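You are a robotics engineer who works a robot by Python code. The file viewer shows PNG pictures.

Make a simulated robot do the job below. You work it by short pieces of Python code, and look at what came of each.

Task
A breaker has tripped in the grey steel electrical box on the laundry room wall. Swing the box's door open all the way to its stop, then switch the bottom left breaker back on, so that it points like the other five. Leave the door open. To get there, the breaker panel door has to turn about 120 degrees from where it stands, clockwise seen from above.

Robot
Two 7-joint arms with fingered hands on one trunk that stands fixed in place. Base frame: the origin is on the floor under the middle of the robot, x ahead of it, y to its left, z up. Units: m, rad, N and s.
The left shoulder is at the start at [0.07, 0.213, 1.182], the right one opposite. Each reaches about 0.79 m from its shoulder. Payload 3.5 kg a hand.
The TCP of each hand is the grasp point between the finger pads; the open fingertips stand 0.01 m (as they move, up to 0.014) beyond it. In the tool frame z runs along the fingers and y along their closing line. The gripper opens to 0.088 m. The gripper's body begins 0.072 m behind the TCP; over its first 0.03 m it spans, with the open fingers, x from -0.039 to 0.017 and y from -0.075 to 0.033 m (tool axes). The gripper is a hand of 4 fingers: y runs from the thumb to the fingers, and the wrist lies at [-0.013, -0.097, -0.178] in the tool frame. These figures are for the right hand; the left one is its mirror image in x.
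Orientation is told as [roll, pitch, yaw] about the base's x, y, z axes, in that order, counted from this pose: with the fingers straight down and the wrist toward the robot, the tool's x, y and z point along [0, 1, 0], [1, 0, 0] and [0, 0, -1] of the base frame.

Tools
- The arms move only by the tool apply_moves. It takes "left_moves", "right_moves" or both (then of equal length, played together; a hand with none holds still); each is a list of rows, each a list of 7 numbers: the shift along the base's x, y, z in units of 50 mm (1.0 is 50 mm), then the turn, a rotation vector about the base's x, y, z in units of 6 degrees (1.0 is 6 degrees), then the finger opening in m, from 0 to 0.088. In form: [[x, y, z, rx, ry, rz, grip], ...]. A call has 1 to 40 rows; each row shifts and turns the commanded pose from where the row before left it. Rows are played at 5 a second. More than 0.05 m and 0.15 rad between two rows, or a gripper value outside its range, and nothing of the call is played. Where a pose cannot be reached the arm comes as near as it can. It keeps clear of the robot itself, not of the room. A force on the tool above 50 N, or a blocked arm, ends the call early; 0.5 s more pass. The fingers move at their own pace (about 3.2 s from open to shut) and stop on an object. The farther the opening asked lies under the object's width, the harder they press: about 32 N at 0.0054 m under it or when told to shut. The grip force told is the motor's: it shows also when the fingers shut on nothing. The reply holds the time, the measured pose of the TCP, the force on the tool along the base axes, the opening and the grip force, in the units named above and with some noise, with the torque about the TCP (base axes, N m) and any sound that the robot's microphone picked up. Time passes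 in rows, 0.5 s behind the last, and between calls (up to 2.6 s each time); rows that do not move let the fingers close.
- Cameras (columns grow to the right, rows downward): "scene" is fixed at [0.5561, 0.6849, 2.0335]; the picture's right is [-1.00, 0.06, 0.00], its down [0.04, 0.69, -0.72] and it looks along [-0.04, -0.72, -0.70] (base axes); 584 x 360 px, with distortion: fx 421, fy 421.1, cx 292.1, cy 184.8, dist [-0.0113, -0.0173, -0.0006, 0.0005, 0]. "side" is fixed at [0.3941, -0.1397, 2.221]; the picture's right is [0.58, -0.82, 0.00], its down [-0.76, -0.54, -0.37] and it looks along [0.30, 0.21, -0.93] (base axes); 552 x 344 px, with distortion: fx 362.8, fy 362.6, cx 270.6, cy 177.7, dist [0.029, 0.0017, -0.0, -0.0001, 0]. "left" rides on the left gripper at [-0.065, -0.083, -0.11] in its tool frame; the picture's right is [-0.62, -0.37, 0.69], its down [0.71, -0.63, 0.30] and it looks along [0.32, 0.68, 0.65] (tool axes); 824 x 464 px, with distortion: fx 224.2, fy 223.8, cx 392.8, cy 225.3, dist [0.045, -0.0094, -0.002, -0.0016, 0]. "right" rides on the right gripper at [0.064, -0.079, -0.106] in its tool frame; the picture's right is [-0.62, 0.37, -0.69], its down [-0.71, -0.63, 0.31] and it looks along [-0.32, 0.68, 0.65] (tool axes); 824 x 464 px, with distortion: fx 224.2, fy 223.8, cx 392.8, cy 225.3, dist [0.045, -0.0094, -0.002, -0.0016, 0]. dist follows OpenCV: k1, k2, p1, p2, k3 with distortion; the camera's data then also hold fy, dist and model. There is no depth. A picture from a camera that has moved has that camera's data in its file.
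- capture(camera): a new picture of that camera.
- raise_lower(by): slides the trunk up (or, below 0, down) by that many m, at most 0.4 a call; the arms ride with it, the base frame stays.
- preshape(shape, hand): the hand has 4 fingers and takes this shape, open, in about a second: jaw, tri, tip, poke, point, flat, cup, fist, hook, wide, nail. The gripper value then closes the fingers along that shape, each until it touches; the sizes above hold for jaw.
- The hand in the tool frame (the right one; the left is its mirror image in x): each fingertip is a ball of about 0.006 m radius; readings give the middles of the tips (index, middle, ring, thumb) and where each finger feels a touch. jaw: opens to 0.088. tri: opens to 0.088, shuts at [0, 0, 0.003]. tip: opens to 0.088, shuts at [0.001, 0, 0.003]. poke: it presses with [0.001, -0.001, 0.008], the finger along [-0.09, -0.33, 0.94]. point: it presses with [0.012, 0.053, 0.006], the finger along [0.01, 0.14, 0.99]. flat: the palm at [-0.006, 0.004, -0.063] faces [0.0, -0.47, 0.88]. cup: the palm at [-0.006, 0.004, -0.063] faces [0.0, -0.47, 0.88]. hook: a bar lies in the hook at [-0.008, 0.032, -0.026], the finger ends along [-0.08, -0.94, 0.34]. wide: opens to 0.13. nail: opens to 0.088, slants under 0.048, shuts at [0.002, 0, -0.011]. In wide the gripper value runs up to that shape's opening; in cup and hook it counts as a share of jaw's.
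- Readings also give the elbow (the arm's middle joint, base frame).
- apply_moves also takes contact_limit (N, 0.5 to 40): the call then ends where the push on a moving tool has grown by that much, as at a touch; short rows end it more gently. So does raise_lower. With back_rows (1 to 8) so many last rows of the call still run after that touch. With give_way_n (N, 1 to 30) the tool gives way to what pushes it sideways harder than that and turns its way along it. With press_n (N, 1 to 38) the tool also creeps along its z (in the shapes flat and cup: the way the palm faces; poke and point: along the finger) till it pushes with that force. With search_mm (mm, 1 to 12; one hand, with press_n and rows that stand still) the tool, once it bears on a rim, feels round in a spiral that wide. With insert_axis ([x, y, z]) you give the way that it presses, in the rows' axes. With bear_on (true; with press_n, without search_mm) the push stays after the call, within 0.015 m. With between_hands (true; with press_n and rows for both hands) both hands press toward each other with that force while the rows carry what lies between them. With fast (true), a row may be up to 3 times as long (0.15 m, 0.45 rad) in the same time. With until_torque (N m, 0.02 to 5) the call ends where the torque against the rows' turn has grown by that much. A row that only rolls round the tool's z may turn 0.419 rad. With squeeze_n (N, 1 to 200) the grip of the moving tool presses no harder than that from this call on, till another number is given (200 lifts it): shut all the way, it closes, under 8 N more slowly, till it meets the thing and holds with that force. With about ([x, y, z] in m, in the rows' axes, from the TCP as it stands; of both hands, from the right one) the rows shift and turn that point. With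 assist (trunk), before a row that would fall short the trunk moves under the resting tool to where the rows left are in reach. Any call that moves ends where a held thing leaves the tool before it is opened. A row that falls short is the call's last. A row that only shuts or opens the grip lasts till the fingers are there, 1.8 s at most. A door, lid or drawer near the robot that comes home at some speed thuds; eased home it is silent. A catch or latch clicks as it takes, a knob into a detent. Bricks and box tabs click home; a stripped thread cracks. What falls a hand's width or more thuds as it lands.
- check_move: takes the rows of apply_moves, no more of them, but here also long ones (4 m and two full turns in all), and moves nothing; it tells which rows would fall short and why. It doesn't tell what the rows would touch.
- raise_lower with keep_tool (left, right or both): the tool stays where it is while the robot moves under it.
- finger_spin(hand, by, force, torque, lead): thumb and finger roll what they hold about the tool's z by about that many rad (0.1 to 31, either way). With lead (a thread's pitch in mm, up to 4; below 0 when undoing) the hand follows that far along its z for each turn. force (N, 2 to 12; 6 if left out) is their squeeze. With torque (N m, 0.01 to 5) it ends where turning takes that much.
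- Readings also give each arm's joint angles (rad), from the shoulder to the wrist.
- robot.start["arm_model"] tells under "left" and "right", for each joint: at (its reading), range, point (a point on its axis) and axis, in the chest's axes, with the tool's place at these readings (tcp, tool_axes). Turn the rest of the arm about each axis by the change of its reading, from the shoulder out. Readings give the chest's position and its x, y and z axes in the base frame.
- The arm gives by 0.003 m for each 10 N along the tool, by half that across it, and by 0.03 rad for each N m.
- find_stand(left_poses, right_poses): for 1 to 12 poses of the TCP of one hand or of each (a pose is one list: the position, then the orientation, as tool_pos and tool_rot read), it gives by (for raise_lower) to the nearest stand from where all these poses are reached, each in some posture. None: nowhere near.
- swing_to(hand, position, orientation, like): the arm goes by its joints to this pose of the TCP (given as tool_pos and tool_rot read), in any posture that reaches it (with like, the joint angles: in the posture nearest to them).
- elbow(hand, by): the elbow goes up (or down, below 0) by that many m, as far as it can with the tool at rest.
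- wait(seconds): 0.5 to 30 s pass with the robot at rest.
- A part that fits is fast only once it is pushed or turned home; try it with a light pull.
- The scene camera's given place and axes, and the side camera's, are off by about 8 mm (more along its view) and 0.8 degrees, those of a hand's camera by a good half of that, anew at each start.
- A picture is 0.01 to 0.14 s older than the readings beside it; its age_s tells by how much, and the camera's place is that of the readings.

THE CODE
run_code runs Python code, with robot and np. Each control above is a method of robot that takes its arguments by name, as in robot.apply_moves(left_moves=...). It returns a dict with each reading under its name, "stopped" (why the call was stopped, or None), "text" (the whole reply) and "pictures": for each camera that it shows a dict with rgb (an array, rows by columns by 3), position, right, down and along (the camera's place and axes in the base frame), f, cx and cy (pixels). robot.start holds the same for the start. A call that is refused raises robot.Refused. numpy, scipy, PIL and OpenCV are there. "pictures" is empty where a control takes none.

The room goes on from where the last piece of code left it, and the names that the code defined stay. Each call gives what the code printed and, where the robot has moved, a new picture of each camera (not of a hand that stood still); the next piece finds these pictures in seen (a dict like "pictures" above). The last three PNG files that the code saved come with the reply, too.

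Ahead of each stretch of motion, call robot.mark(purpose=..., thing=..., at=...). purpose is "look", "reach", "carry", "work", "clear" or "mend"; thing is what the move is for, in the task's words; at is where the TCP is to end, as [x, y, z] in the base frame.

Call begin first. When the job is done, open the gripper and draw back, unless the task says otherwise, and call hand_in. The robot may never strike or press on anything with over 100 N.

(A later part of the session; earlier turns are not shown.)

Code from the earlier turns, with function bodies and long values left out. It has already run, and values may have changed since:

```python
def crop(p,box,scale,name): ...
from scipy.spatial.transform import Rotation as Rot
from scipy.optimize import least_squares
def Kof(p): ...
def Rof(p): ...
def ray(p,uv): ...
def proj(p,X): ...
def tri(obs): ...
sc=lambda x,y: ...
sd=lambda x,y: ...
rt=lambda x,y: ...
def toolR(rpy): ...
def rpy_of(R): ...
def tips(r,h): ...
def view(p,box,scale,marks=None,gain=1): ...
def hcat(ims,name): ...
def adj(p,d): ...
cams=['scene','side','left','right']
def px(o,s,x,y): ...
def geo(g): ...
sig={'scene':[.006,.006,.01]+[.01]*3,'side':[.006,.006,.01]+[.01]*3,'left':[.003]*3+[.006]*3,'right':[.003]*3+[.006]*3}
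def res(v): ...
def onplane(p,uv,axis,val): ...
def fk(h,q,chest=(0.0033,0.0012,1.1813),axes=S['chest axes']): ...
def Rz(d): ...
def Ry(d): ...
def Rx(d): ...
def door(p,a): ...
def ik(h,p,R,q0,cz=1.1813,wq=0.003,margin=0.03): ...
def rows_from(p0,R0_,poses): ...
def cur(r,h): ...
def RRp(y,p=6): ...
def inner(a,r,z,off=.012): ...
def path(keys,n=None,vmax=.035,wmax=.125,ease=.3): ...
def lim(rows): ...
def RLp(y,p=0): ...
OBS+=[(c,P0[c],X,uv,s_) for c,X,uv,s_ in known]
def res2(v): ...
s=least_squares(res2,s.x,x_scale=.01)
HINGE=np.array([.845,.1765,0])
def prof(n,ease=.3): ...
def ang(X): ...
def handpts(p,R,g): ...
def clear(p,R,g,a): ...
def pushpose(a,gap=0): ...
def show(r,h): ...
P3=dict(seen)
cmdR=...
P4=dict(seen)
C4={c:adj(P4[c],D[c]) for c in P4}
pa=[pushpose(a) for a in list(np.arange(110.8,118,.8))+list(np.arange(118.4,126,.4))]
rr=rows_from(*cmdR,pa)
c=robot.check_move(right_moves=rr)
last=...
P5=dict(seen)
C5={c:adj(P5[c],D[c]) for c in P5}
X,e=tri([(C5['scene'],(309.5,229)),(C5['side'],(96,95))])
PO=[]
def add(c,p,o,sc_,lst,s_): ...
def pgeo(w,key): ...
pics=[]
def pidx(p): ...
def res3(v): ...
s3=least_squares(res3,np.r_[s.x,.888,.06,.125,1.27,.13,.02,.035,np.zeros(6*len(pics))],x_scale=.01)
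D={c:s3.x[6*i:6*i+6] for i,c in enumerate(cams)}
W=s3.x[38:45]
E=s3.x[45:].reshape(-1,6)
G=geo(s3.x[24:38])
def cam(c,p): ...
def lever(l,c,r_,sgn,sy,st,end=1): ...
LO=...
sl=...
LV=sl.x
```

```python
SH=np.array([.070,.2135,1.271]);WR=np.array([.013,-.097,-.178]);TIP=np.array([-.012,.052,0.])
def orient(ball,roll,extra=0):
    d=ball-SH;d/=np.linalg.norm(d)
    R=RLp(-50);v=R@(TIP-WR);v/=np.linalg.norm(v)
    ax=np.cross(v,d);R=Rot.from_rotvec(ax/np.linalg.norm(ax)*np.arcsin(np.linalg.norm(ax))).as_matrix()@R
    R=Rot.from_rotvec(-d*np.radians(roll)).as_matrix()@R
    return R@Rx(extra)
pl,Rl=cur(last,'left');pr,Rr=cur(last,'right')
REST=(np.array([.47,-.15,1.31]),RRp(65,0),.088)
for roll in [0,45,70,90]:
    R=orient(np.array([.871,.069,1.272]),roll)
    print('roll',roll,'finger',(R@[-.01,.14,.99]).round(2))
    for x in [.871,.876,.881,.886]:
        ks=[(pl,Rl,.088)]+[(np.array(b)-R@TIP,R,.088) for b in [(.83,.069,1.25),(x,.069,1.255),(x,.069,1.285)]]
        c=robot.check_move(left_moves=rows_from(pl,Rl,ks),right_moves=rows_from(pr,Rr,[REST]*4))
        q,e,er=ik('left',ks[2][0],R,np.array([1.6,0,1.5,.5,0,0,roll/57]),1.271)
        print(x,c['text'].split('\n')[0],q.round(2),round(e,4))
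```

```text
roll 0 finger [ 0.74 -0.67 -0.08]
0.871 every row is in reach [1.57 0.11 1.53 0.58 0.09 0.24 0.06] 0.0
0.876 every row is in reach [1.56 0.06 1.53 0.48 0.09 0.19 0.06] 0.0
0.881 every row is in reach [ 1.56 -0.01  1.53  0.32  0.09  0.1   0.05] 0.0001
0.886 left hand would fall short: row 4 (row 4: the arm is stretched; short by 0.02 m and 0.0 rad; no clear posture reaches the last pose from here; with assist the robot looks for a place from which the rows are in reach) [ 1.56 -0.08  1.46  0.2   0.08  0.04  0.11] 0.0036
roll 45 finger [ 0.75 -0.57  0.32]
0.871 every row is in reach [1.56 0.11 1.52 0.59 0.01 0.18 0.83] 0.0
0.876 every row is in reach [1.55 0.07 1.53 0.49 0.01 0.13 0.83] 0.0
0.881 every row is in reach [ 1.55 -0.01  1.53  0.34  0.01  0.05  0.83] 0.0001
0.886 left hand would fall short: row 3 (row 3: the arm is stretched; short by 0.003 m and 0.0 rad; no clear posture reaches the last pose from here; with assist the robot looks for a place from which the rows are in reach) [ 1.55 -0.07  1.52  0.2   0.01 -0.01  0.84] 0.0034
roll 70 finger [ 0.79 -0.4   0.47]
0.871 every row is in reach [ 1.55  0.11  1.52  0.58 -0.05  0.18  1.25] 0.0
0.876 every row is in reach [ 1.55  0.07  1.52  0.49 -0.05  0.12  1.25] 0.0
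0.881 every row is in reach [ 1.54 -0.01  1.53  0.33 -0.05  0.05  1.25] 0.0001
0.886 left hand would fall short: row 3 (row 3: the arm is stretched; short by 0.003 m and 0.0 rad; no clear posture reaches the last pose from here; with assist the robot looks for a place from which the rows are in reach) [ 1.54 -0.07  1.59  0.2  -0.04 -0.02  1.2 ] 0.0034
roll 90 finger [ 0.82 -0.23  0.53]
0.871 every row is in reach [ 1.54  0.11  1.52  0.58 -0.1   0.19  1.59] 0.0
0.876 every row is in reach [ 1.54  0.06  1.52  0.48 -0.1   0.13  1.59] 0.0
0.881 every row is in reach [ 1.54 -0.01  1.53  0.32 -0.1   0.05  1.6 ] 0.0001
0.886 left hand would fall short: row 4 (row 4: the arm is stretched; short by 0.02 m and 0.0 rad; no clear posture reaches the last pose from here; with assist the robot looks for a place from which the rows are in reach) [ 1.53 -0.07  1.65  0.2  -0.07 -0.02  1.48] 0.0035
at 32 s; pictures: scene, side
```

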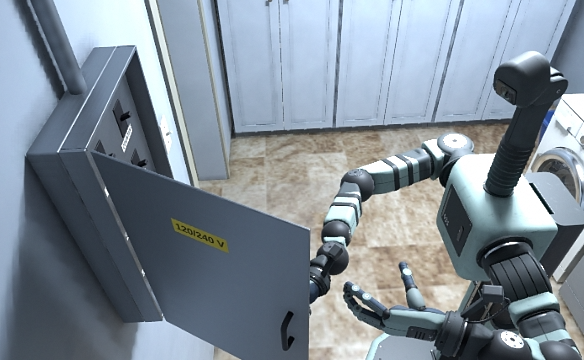

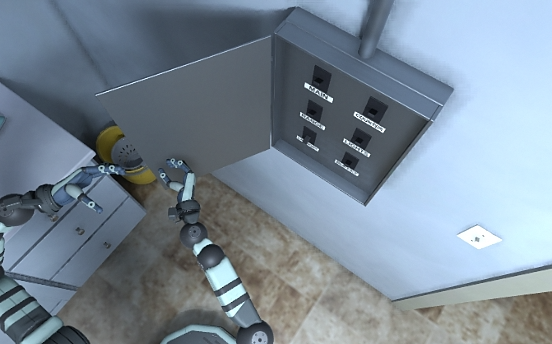

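```python
REST=(np.array([.49,-.11,1.31]),RRp(68,0),.088)
pa=path([(pr,Rr,.018),REST],vmax=.04)
pa=[(p,R,.018 if i<2 else .088) for i,(p,R,_) in enumerate(pa)]
rr=rows_from(pr,Rr,pa);print(lim(rr))
c=robot.check_move(right_moves=rr);print(c['text'])
if 'every row is in reach' in c['text']:
    robot.mark(purpose='clear',thing="the box's door",at=REST[0].tolist())
    r=robot.apply_moves(right_moves=rr);last=r;show(r,'right')
```

```text
(15, np.float64(0.0346), np.float64(0.031))
every row is in reach
right fingertips at the last pose, as now bent (base frame): [[0.506, -0.11, 1.314], [0.505, -0.109, 1.3], [0.505, -0.113, 1.286], [0.478, -0.099, 1.309]]
stopped None
time: 36.6
right_tool_pos: [0.4899, -0.1099, 1.3084]
right_tool_rot: [1.561, -0.004, -0.378]
right_contact_force: [0.6, 0.4, 0.6]
right_wrist_torque: [-0.01, -0.01, 0.02]
right_finger_gap: 0.082
right_grip_force: 0.1
right_shape: jaw
right_fingertips: [[0.0048, 0.0464, 0.0033], [-0.0102, 0.0508, 0.0033], [-0.0234, 0.0495, 0.0], [-0.0001, -0.0495, 0.0013]]
right_joint angles: [1.288, 1.264, 2.065, 2.409, 0.284, 0.56, 0.12]
right_elbow: [0.1829, -0.4856, 1.2538]
right joints allow a turn about the tool's z of: [3.491, -3.84]
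trunk travel left (down, up): [-0.835, 0.005]
chest position: [0.0021, 0.0002, 1.2701]
chest axes: [[1.0, 0.0, -0.0019], [0.0, 1.0, -0.0005], [0.0019, 0.0005, 1.0]]
at 37 s; pictures: scene, right, side
```

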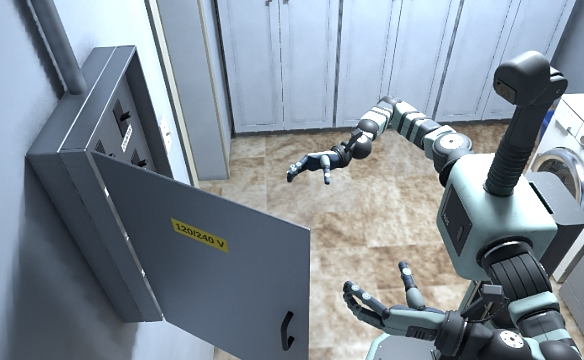

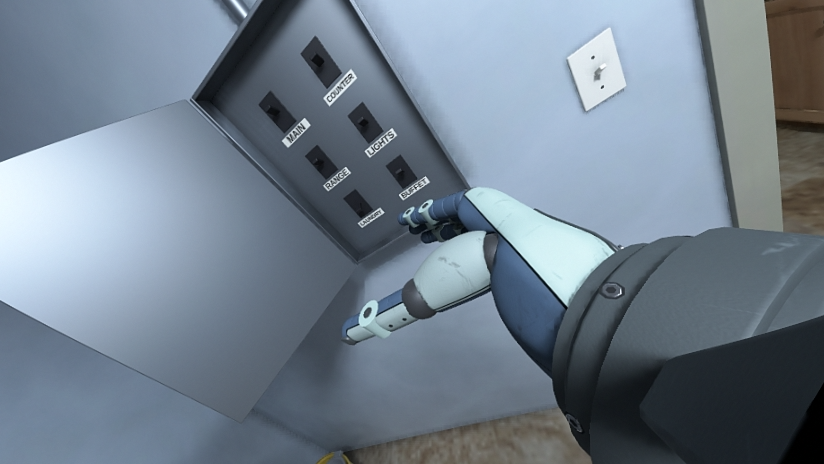

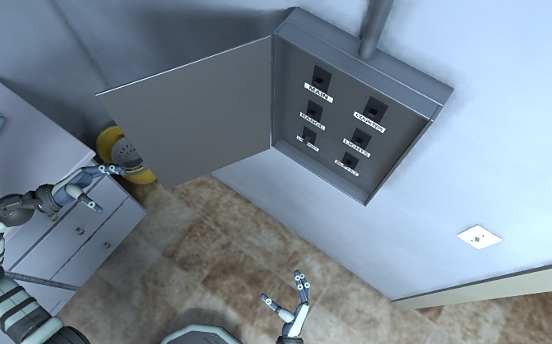

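```python
P6=dict(seen)
RB=orient(np.array([.871,.069,1.268]),75)
robot.mark(purpose='reach',thing='the bottom left breaker',at=(np.array([.871,.069,1.257])-RB@TIP).tolist())
r=robot.preshape(shape='point',hand='left');last=r;show(r,'left')
TIP=np.array(r['left_fingertips'][0]);RB=orient(np.array([.871,.069,1.268]),75)
pl,Rl=cur(last,'left')
print([(np.array([.871,.069,1.285])+RB@(np.array(t)-TIP)).round(3) for t in r['left_fingertips']])
PB=np.array([.842,.074,1.250])
pa=path([(pl,Rl,.088),(PB-RB@TIP,RB,.088)],vmax=.032)
lr=rows_from(pl,Rl,pa);print(lim(lr));print(robot.check_move(left_moves=lr)['text'])
def ddoor(X):
    L=Rz(120)@(X-HINGE);return np.hypot(L[0],max(0,-.36-L[1],L[1]))
q=np.array(last['left_joint angles'])
for p,R,_ in pa:
    q,e,er=ik('left',p,R,q,1.271);J=fk('left',q,(0.003,0.001,1.271))[2]
    print(p.round(3),q.round(2),'tip %.3f cam %.3f wrist %.3f fore %.3f'%(ddoor(p+R@TIP),ddoor(p+R@[-.065,-.083,-.11]),ddoor(J[5]),min(ddoor(J[3]+t*(J[5]-J[3])) for t in np.linspace(0,1,10))))
```

```text
stopped None
time: 38.2
left_tool_pos: [0.4194, 0.3077, 1.4702]
left_tool_rot: [-1.567, -0.001, 0.346]
left_contact_force: [0.0, 0.0, 0.4]
left_wrist_torque: [0.04, -0.03, -0.02]
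left_finger_gap: 0.0808
left_grip_force: 0.0
left_shape: point
left_fingertips: [[-0.0124, 0.053, -0.0007], [0.0077, -0.0065, -0.0427], [0.0203, -0.0087, -0.0476], [-0.016, 0.028, -0.0224]]
left_joint angles: [2.662, 1.663, 1.454, 2.018, 0.841, -0.351, 0.3]
left_elbow: [0.0726, 0.51, 1.2711]
trunk travel left (down, up): [-0.835, 0.005]
chest position: [0.002, 0.0002, 1.2701]
chest axes: [[1.0, 0.0, -0.0018], [0.0, 1.0, -0.0005], [0.0018, 0.0005, 1.0]]
[array([0.871, 0.069, 1.285]), array([0.797, 0.065, 1.3  ]), array([0.789, 0.056, 1.295]), array([0.84 , 0.08 , 1.292])]
(20, np.float64(0.028), np.float64(0.076))
every row is in reach
left fingertips at the last pose, as now bent (base frame): [[0.842, 0.075, 1.249], [0.768, 0.071, 1.264], [0.76, 0.061, 1.26], [0.811, 0.087, 1.256]]
[0.426 0.304 1.467] [ 2.64  1.66  1.43  2.03  0.8  -0.32  0.33] tip 0.067 cam 0.224 wrist 0.272 fore 0.272
[0.439 0.295 1.461] [ 2.62  1.64  1.39  2.05  0.73 -0.27  0.37] tip 0.061 cam 0.209 wrist 0.258 fore 0.258
[0.459 0.283 1.452] [ 2.57  1.62  1.33  2.07  0.63 -0.19  0.44] tip 0.058 cam 0.188 wrist 0.237 fore 0.237
[0.481 0.269 1.441] [ 2.51  1.57  1.28  2.09  0.52 -0.1   0.51] tip 0.059 cam 0.165 wrist 0.214 fore 0.214
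[0.503 0.255 1.431] [ 2.45  1.52  1.23  2.09  0.42 -0.02  0.57] tip 0.059 cam 0.144 wrist 0.192 fore 0.192
[0.524 0.241 1.42 ] [2.39 1.45 1.19 2.08 0.32 0.06 0.64] tip 0.060 cam 0.123 wrist 0.172 fore 0.172
[0.546 0.227 1.41 ] [2.32 1.37 1.16 2.06 0.22 0.14 0.7 ] tip 0.061 cam 0.106 wrist 0.153 fore 0.153
[0.568 0.213 1.4  ] [2.25 1.29 1.14 2.03 0.13 0.21 0.76] tip 0.062 cam 0.092 wrist 0.137 fore 0.137
[0.59  0.199 1.389] [2.18 1.2  1.14 1.99 0.06 0.28 0.82] tip 0.064 cam 0.083 wrist 0.126 fore 0.126
[0.612 0.185 1.379] [ 2.11  1.12  1.14  1.93 -0.01  0.33  0.88] tip 0.066 cam 0.082 wrist 0.119 fore 0.119
[0.634 0.171 1.368] [ 2.05  1.03  1.14  1.87 -0.06  0.38  0.95] tip 0.068 cam 0.081 wrist 0.118 fore 0.118
[0.656 0.157 1.358] [ 1.99  0.94  1.16  1.8  -0.09  0.42  1.01] tip 0.070 cam 0.082 wrist 0.123 fore 0.120
[0.678 0.143 1.348] [ 1.93  0.85  1.18  1.71 -0.12  0.44  1.08] tip 0.072 cam 0.082 wrist 0.130 fore 0.122
[0.699 0.129 1.337] [ 1.87  0.76  1.2   1.62 -0.13  0.46  1.16] tip 0.075 cam 0.083 wrist 0.137 fore 0.124
[0.721 0.115 1.327] [ 1.82  0.67  1.22  1.51 -0.13  0.47  1.23] tip 0.078 cam 0.084 wrist 0.144 fore 0.127
[0.743 0.101 1.316] [ 1.76  0.58  1.26  1.39 -0.13  0.46  1.3 ] tip 0.081 cam 0.085 wrist 0.151 fore 0.132
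[0.765 0.087 1.306] [ 1.71  0.49  1.29  1.26 -0.12  0.44  1.36] tip 0.084 cam 0.086 wrist 0.157 fore 0.139
[0.785 0.074 1.297] [ 1.66  0.39  1.32  1.11 -0.11  0.41  1.42] tip 0.091 cam 0.088 wrist 0.163 fore 0.150
[0.798 0.066 1.291] [ 1.63  0.32  1.34  1.   -0.11  0.38  1.45] tip 0.098 cam 0.089 wrist 0.167 fore 0.159
[0.804 0.061 1.287] [ 1.62  0.28  1.35  0.94 -0.1   0.36  1.47] tip 0.103 cam 0.090 wrist 0.169 fore 0.165
at 38 s; pictures: scene, left, side
```

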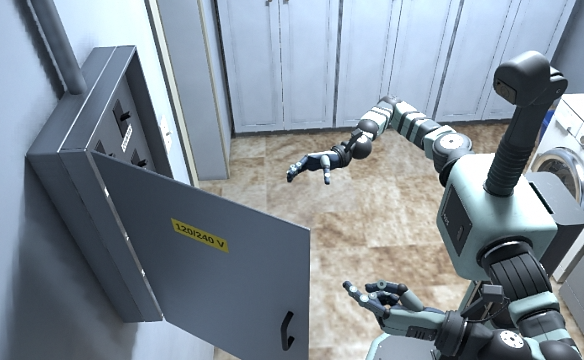

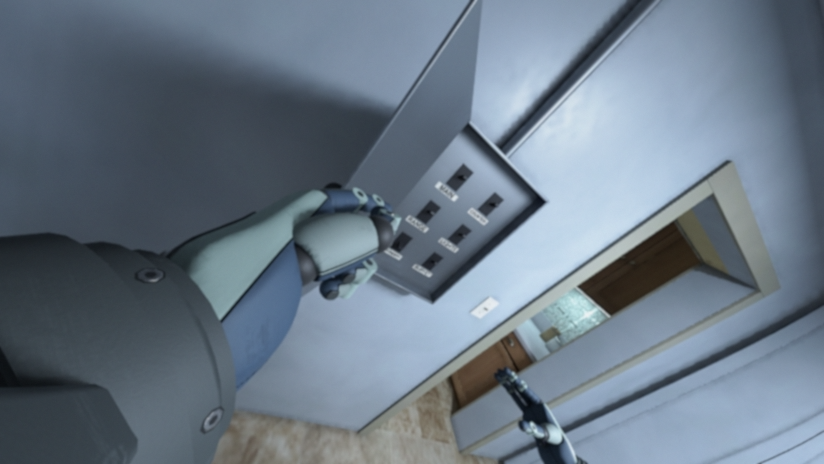

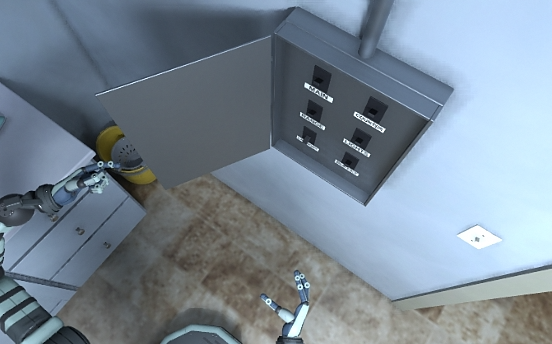

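```python
r=robot.apply_moves(left_moves=lr);last=r;show(r,'left');cmdL=pa[-1][:2];print(tips(last,'left'))
```

```text
stopped None
time: 43.5
left_tool_pos: [0.8063, 0.062, 1.2871]
left_tool_rot: [-2.73, 0.86, 0.026]
left_contact_force: [0.7, -0.2, -0.2]
left_wrist_torque: [0.0, -0.02, -0.03]
left_finger_gap: 0.0808
left_grip_force: 0.0
left_shape: point
left_fingertips: [[-0.0119, 0.0532, 0.0003], [0.0084, -0.0056, -0.048], [0.0212, -0.0082, -0.0533], [-0.015, 0.0265, -0.0226]]
left_joint angles: [1.658, 0.29, 1.281, 0.965, -0.112, 0.379, 1.531]
left_elbow: [0.3623, 0.2709, 1.2866]
left joints allow a turn about the tool's z of: [1.047, -1.047]
trunk travel left (down, up): [-0.835, 0.005]
chest position: [0.0039, -0.0011, 1.269]
chest axes: [[1.0, 0.0, -0.0035], [0.0, 1.0, 0.0008], [0.0035, -0.0008, 1.0]]
[[0.84453257 0.07378407 1.2500683 ]
 [0.76647537 0.07247308 1.26044979]
 [0.75747006 0.062625   1.25590999]
 [0.81184606 0.08494078 1.25741883]]
at 44 s; pictures: scene, left, side
```

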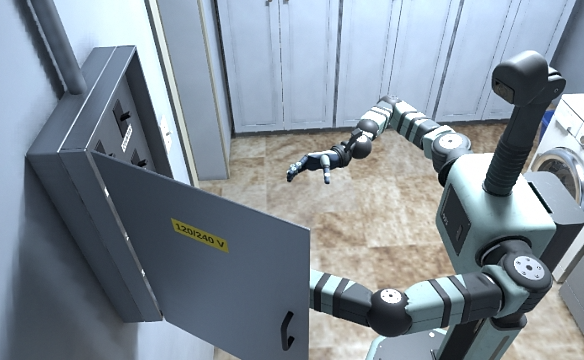

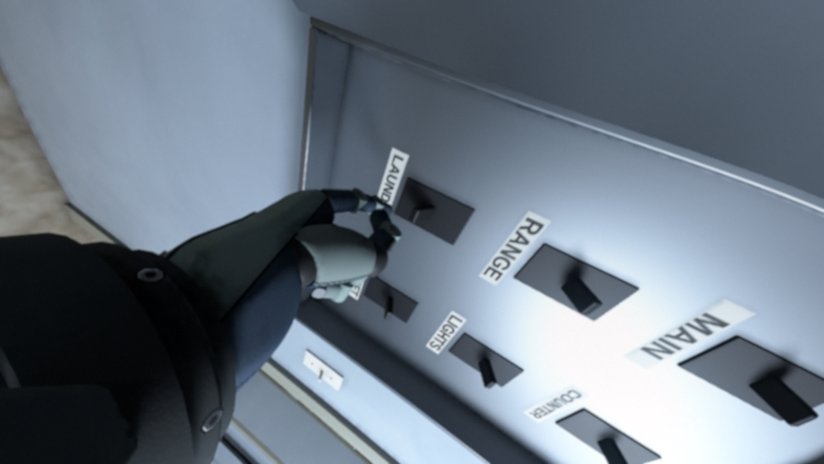

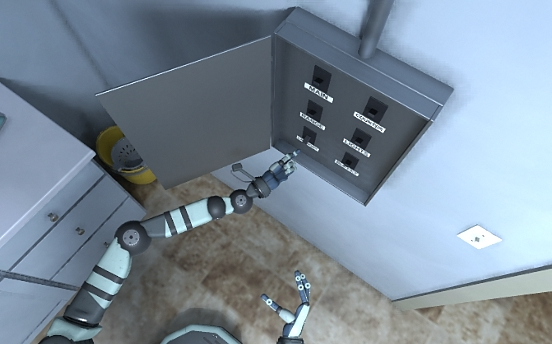

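```python
P7=dict(seen);P7['right']=robot.capture(camera='right')['pictures']['right'];C7={c:adj(P7[c],D[c]) for c in P7}
def marks(sg):return np.vstack([tips(last,'left')[:1]]+[pgeo(W,(0,2,a,b)) for a in(-1,1) for b in(-1,1)]+[lever(LV,0,2,sg,a,b) for a in(-1,1) for b in(-1,1)])
M=marks(-1)
view(P7['left'],(340,140,490,270),8,proj(C7['left'],M),2).save('a.png')
hcat([view(P7['side'],(275,118,330,178),14,proj(C7['side'],M),2),view(P7['right'],(315,180,395,260),10,proj(C7['right'],M),2)],'b.png')
```

```text
at 44 s; pictures: a.png, b.png
```

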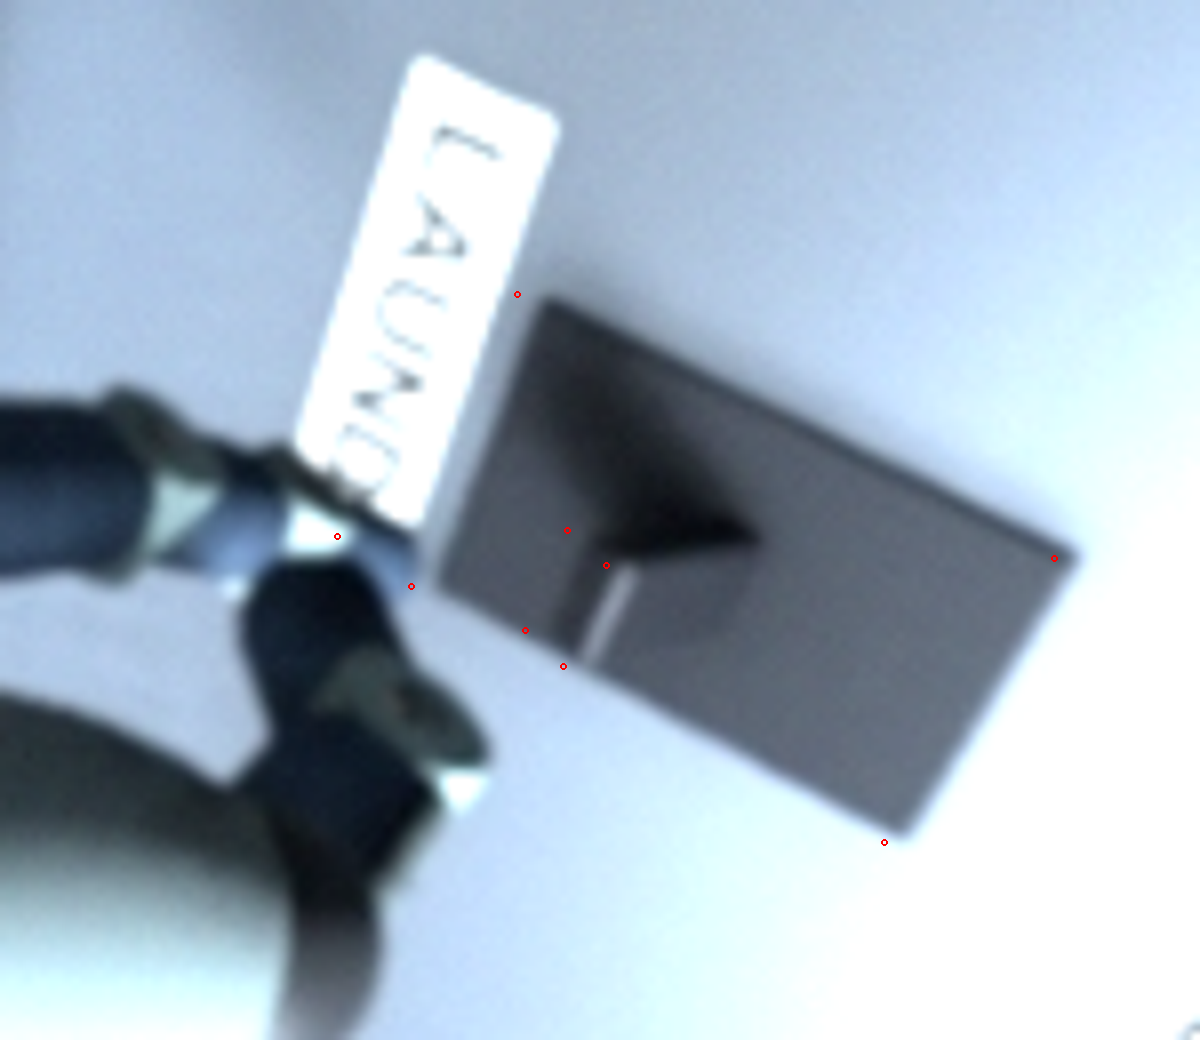

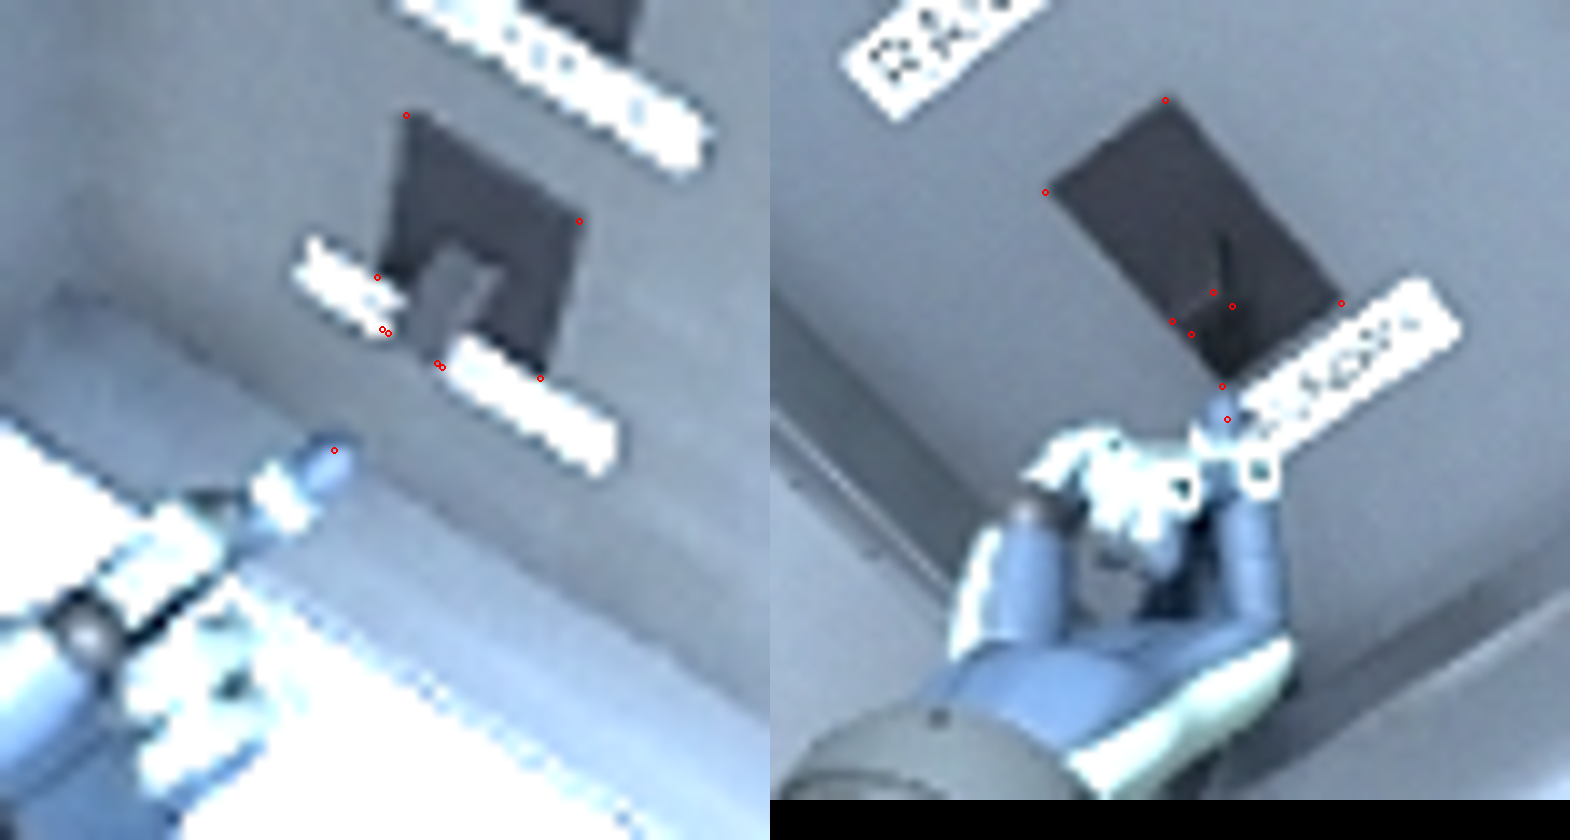

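```python
b0=tips(last,'left')[0]
bs=[(.850,.0727,1.2505),(.858,.071,1.2515),(.865,.0693,1.2535),(.869,.0686,1.257),(.870,.0685,1.261),(.8695,.0685,1.265),(.869,.0685,1.269),(.8685,.0685,1.273),(.868,.0685,1.2765),(.8675,.0685,1.2795)]
lr=rows_from(b0,RB,[(np.array(b),RB,.088) for b in bs])
c=robot.check_move(left_moves=lr);print(c['text'])
if 'every row is in reach' in c['text']:
    robot.mark(purpose='work',thing='the bottom left breaker',at=(np.array(bs[-1])-RB@TIP).tolist())
    r=robot.apply_moves(left_moves=lr,contact_limit=20);last=r;show(r,'left');print(tips(last,'left'))
```

```text
every row is in reach
left fingertips at the last pose, as now bent (base frame): [[0.866, 0.069, 1.279], [0.788, 0.068, 1.29], [0.779, 0.058, 1.285], [0.833, 0.08, 1.287]]
stopped None
time: 46.9
left_tool_pos: [0.8266, 0.058, 1.3148]
left_tool_rot: [-2.729, 0.86, 0.026]
left_contact_force: [-0.7, 0.1, -0.1]
left_wrist_torque: [-0.01, -0.02, 0.01]
left_finger_gap: 0.0
left_grip_force: 0.0
left_shape: point
left_fingertips: [[-0.0119, 0.0532, 0.0003], [0.0084, -0.0056, -0.048], [0.0212, -0.0082, -0.0533], [-0.015, 0.0265, -0.0226]]
left_joint angles: [1.681, 0.187, 1.307, 0.749, -0.045, 0.258, 1.559]
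left_elbow: [0.3655, 0.2412, 1.2968]
left joints allow a turn about the tool's z of: [0.698, -0.698]
trunk travel left (down, up): [-0.835, 0.005]
chest position: [0.0039, -0.0013, 1.269]
chest axes: [[1.0, 0.0, -0.0036], [0.0, 1.0, 0.0009], [0.0036, -0.0009, 1.0]]
heard: click
[[0.86484087 0.06977924 1.27777534]
 [0.78678287 0.06852064 1.28815732]
 [0.77777003 0.05868235 1.28361125]
 [0.83216295 0.08095592 1.2851337 ]]
at 47 s; pictures: scene, left, side
```

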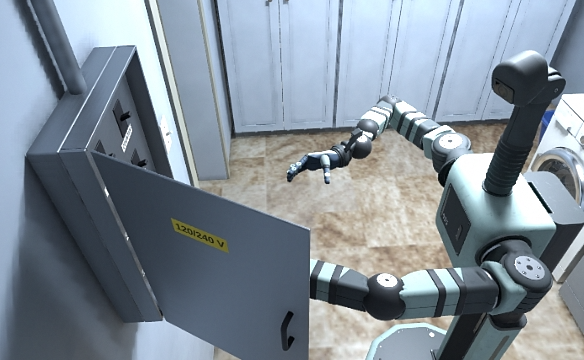

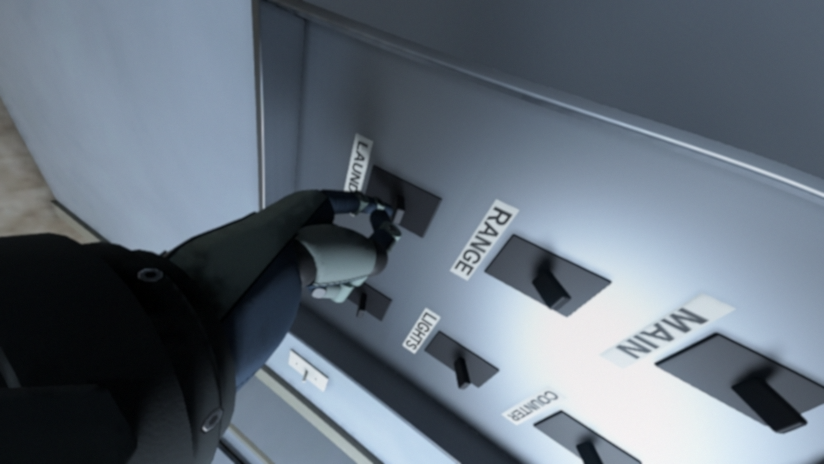

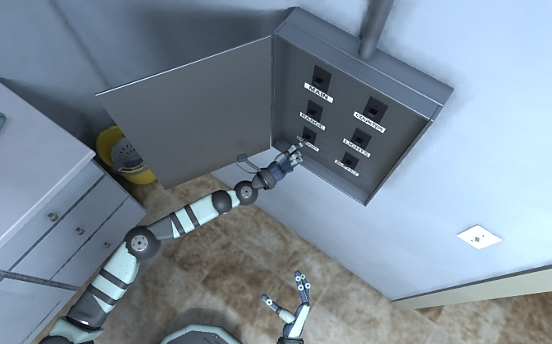

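```python
P8=dict(seen);P8['right']=robot.capture(camera='right')['pictures']['right'];C8={c:adj(P8[c],D[c]) for c in P8}
M=marks(1)
view(P8['left'],(330,140,470,260),8,proj(C8['left'],M),2.5).save('a.png')
hcat([view(P8['side'],(280,90,375,180),9,None,2),view(P8['right'],(295,135,425,245),8,proj(C8['right'],M),2)],'b.png')
```

```text
at 47 s; pictures: a.png, b.png
```

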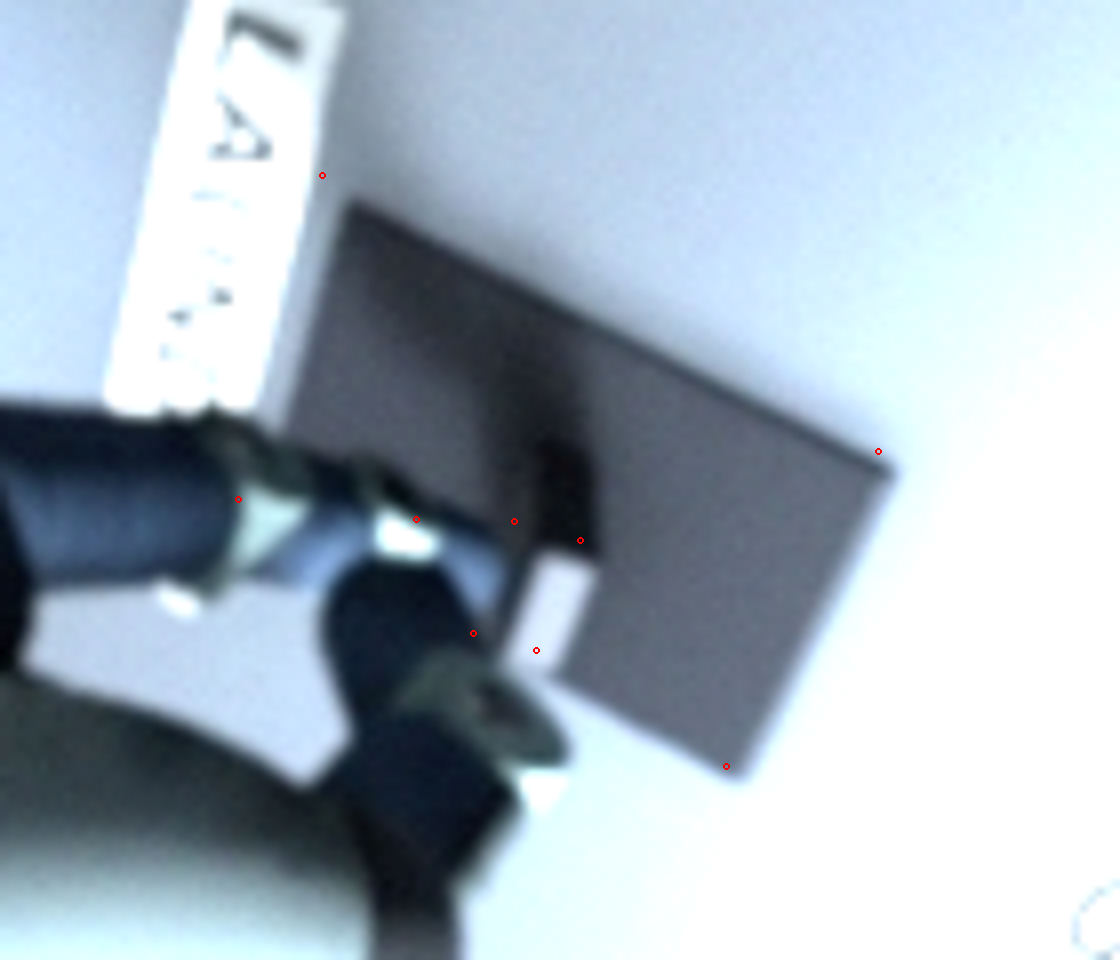

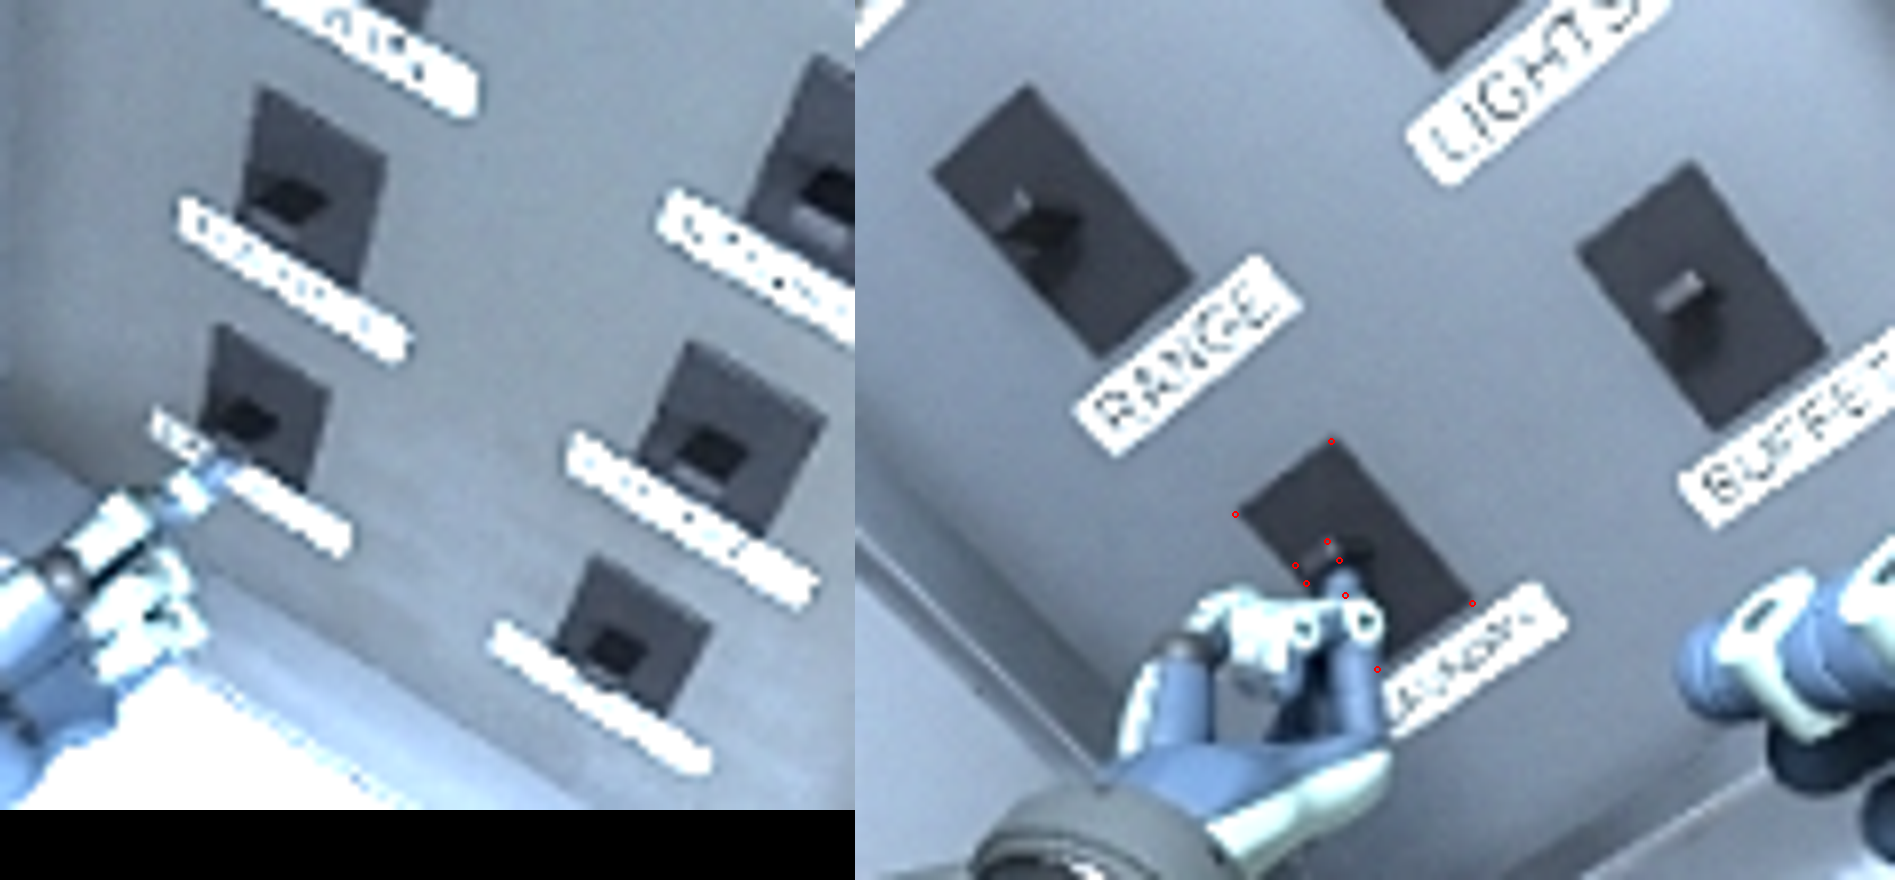

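```python
pl,Rl=cur(last,'left')
END=np.array([.63,.075,1.30])
pa=path([(pl,Rl,.088),(END,Rl,.088)],vmax=.032);lr=rows_from(pl,Rl,pa)
q=np.array(last['left_joint angles']);dm=1
for p,R,_ in pa:
    q,e,er=ik('left',p,R,q,1.271);J=fk('left',q,(0.003,0.001,1.271))[2]
    dm=min([dm]+[ddoor(J[3]+t*(J[5]-J[3])) for t in np.linspace(0,1,10)])
c=robot.check_move(left_moves=lr);print(dm,c['text'])
if 'every row is in reach' in c['text'] and dm>.1:
    robot.mark(purpose='clear',thing='the bottom left breaker',at=END.tolist())
    r=robot.apply_moves(left_moves=lr);show(r,'left')
    r=robot.preshape(shape='jaw',hand='left');last=r;print(r['text'])
```

```text
0.15700685614827586 every row is in reach
left fingertips at the last pose, as now bent (base frame): [[0.669, 0.086, 1.264], [0.591, 0.085, 1.275], [0.582, 0.075, 1.27], [0.636, 0.097, 1.272]]
stopped None
time: 49.9
left_tool_pos: [0.6297, 0.0736, 1.3016]
left_tool_rot: [-2.73, 0.858, 0.026]
left_contact_force: [0.2, -0.4, 0.0]
left_wrist_torque: [-0.03, 0.03, 0.0]
left_finger_gap: 0.0
left_grip_force: 0.2
left_shape: point
left_fingertips: [[-0.011, 0.0532, 0.0], [0.0084, -0.0056, -0.048], [0.0212, -0.0082, -0.0533], [-0.015, 0.0265, -0.0226]]
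left_joint angles: [1.787, 0.735, 1.274, 1.97, -0.124, 0.922, 1.421]
left_elbow: [0.3059, 0.3868, 1.3137]
left joints allow a turn about the tool's z of: [1.745, -2.618]
trunk travel left (down, up): [-0.835, 0.005]
chest position: [0.0043, -0.0011, 1.2718]
chest axes: [[1.0, 0.0, -0.0029], [0.0, 1.0, 0.0005], [0.0029, -0.0005, 1.0]]
time: 50.8
left_tool_pos: [0.6297, 0.0735, 1.3016]
left_tool_rot: [-2.73, 0.86, 0.026]
left_contact_force: [1.0, 0.3, 0.2]
left_wrist_torque: [-0.01, -0.02, 0.01]
left_finger_gap: 0.0806
left_grip_force: 0.1
left_shape: jaw
left_fingertips: [[-0.005, 0.05, 0.0012], [0.0091, 0.0461, 0.0043], [0.0238, 0.0399, 0.0028], [-0.0002, -0.0449, 0.002]]
left_joint angles: [1.787, 0.735, 1.274, 1.97, -0.124, 0.922, 1.421]
left_elbow: [0.3059, 0.3868, 1.3137]
right_tool_pos: [0.4896, -0.1103, 1.3088]
right_tool_rot: [1.563, -0.004, -0.378]
right_contact_force: [-0.4, 0.1, -0.4]
right_wrist_torque: [0.0, -0.01, 0.02]
right_finger_gap: 0.082
right_grip_force: 0.1
right_shape: jaw
right_fingertips: [[0.0048, 0.0464, 0.0033], [-0.0102, 0.0508, 0.0033], [-0.0234, 0.0495, 0.0], [-0.0001, -0.0495, 0.0013]]
right_joint angles: [1.288, 1.269, 2.065, 2.414, 0.283, 0.564, 0.122]
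right_elbow: [0.1814, -0.4869, 1.2531]
trunk travel left (down, up): [-0.835, 0.005]
chest position: [0.0044, -0.0011, 1.2718]
chest axes: [[1.0, 0.0, -0.003], [0.0, 1.0, 0.0005], [0.003, -0.0005, 1.0]]
at 51 s; pictures: scene, left, side
```

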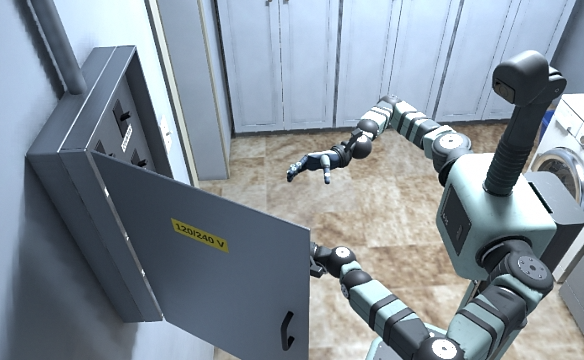

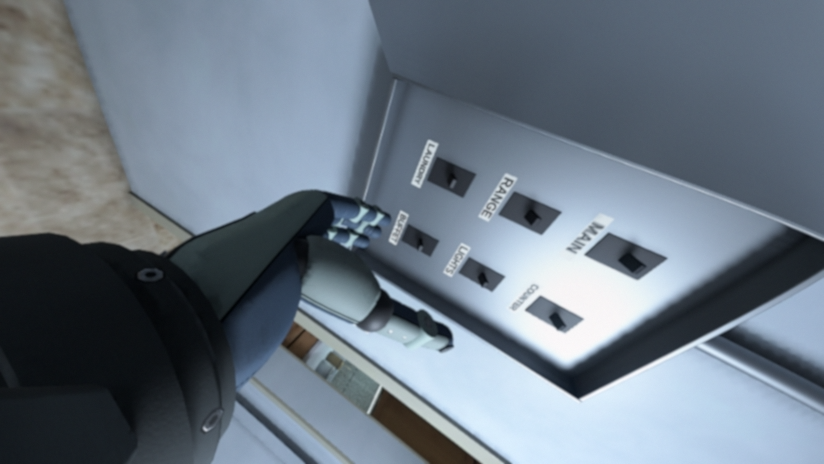

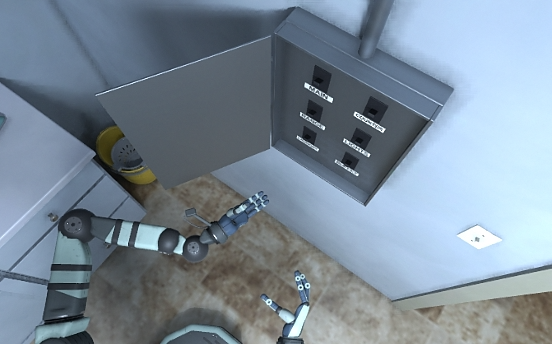

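```python
P9=dict(seen)
hcat([view(P9['side'],(285,55,400,180),7,gain=2),view(P5['side'],(80,75,130,125),9),view(P9['side'],(80,75,130,125),9)],'a.png')
Cs=adj(P9['side'],D['side'])
a=onplane(Cs,(96,95),2,G['TL'][2]);b=onplane(Cs,(271,35.5),2,G['TL'][2]);d=a-b
print(a,b,np.degrees(np.arctan2(-d[0],-d[1])))
```

```text
[0.53298277 0.35338605 1.64740583] [0.84011055 0.17505598 1.64740583] 120.1410807151822
at 51 s; pictures: a.png
```

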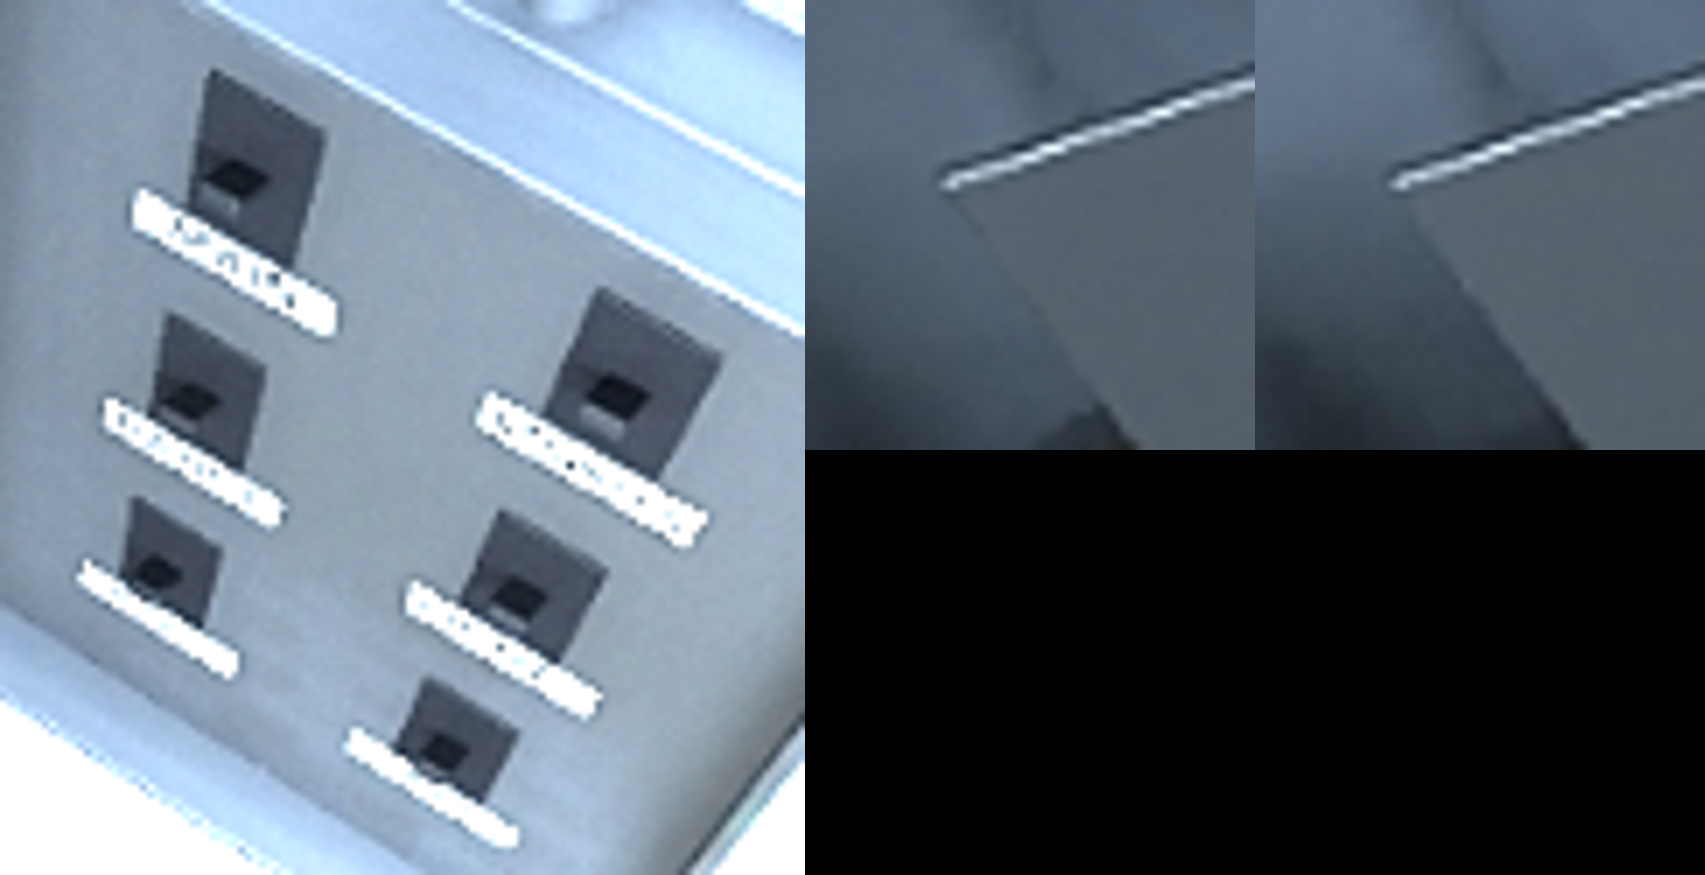

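Request:
hand_in()

```text
Handed in.
```

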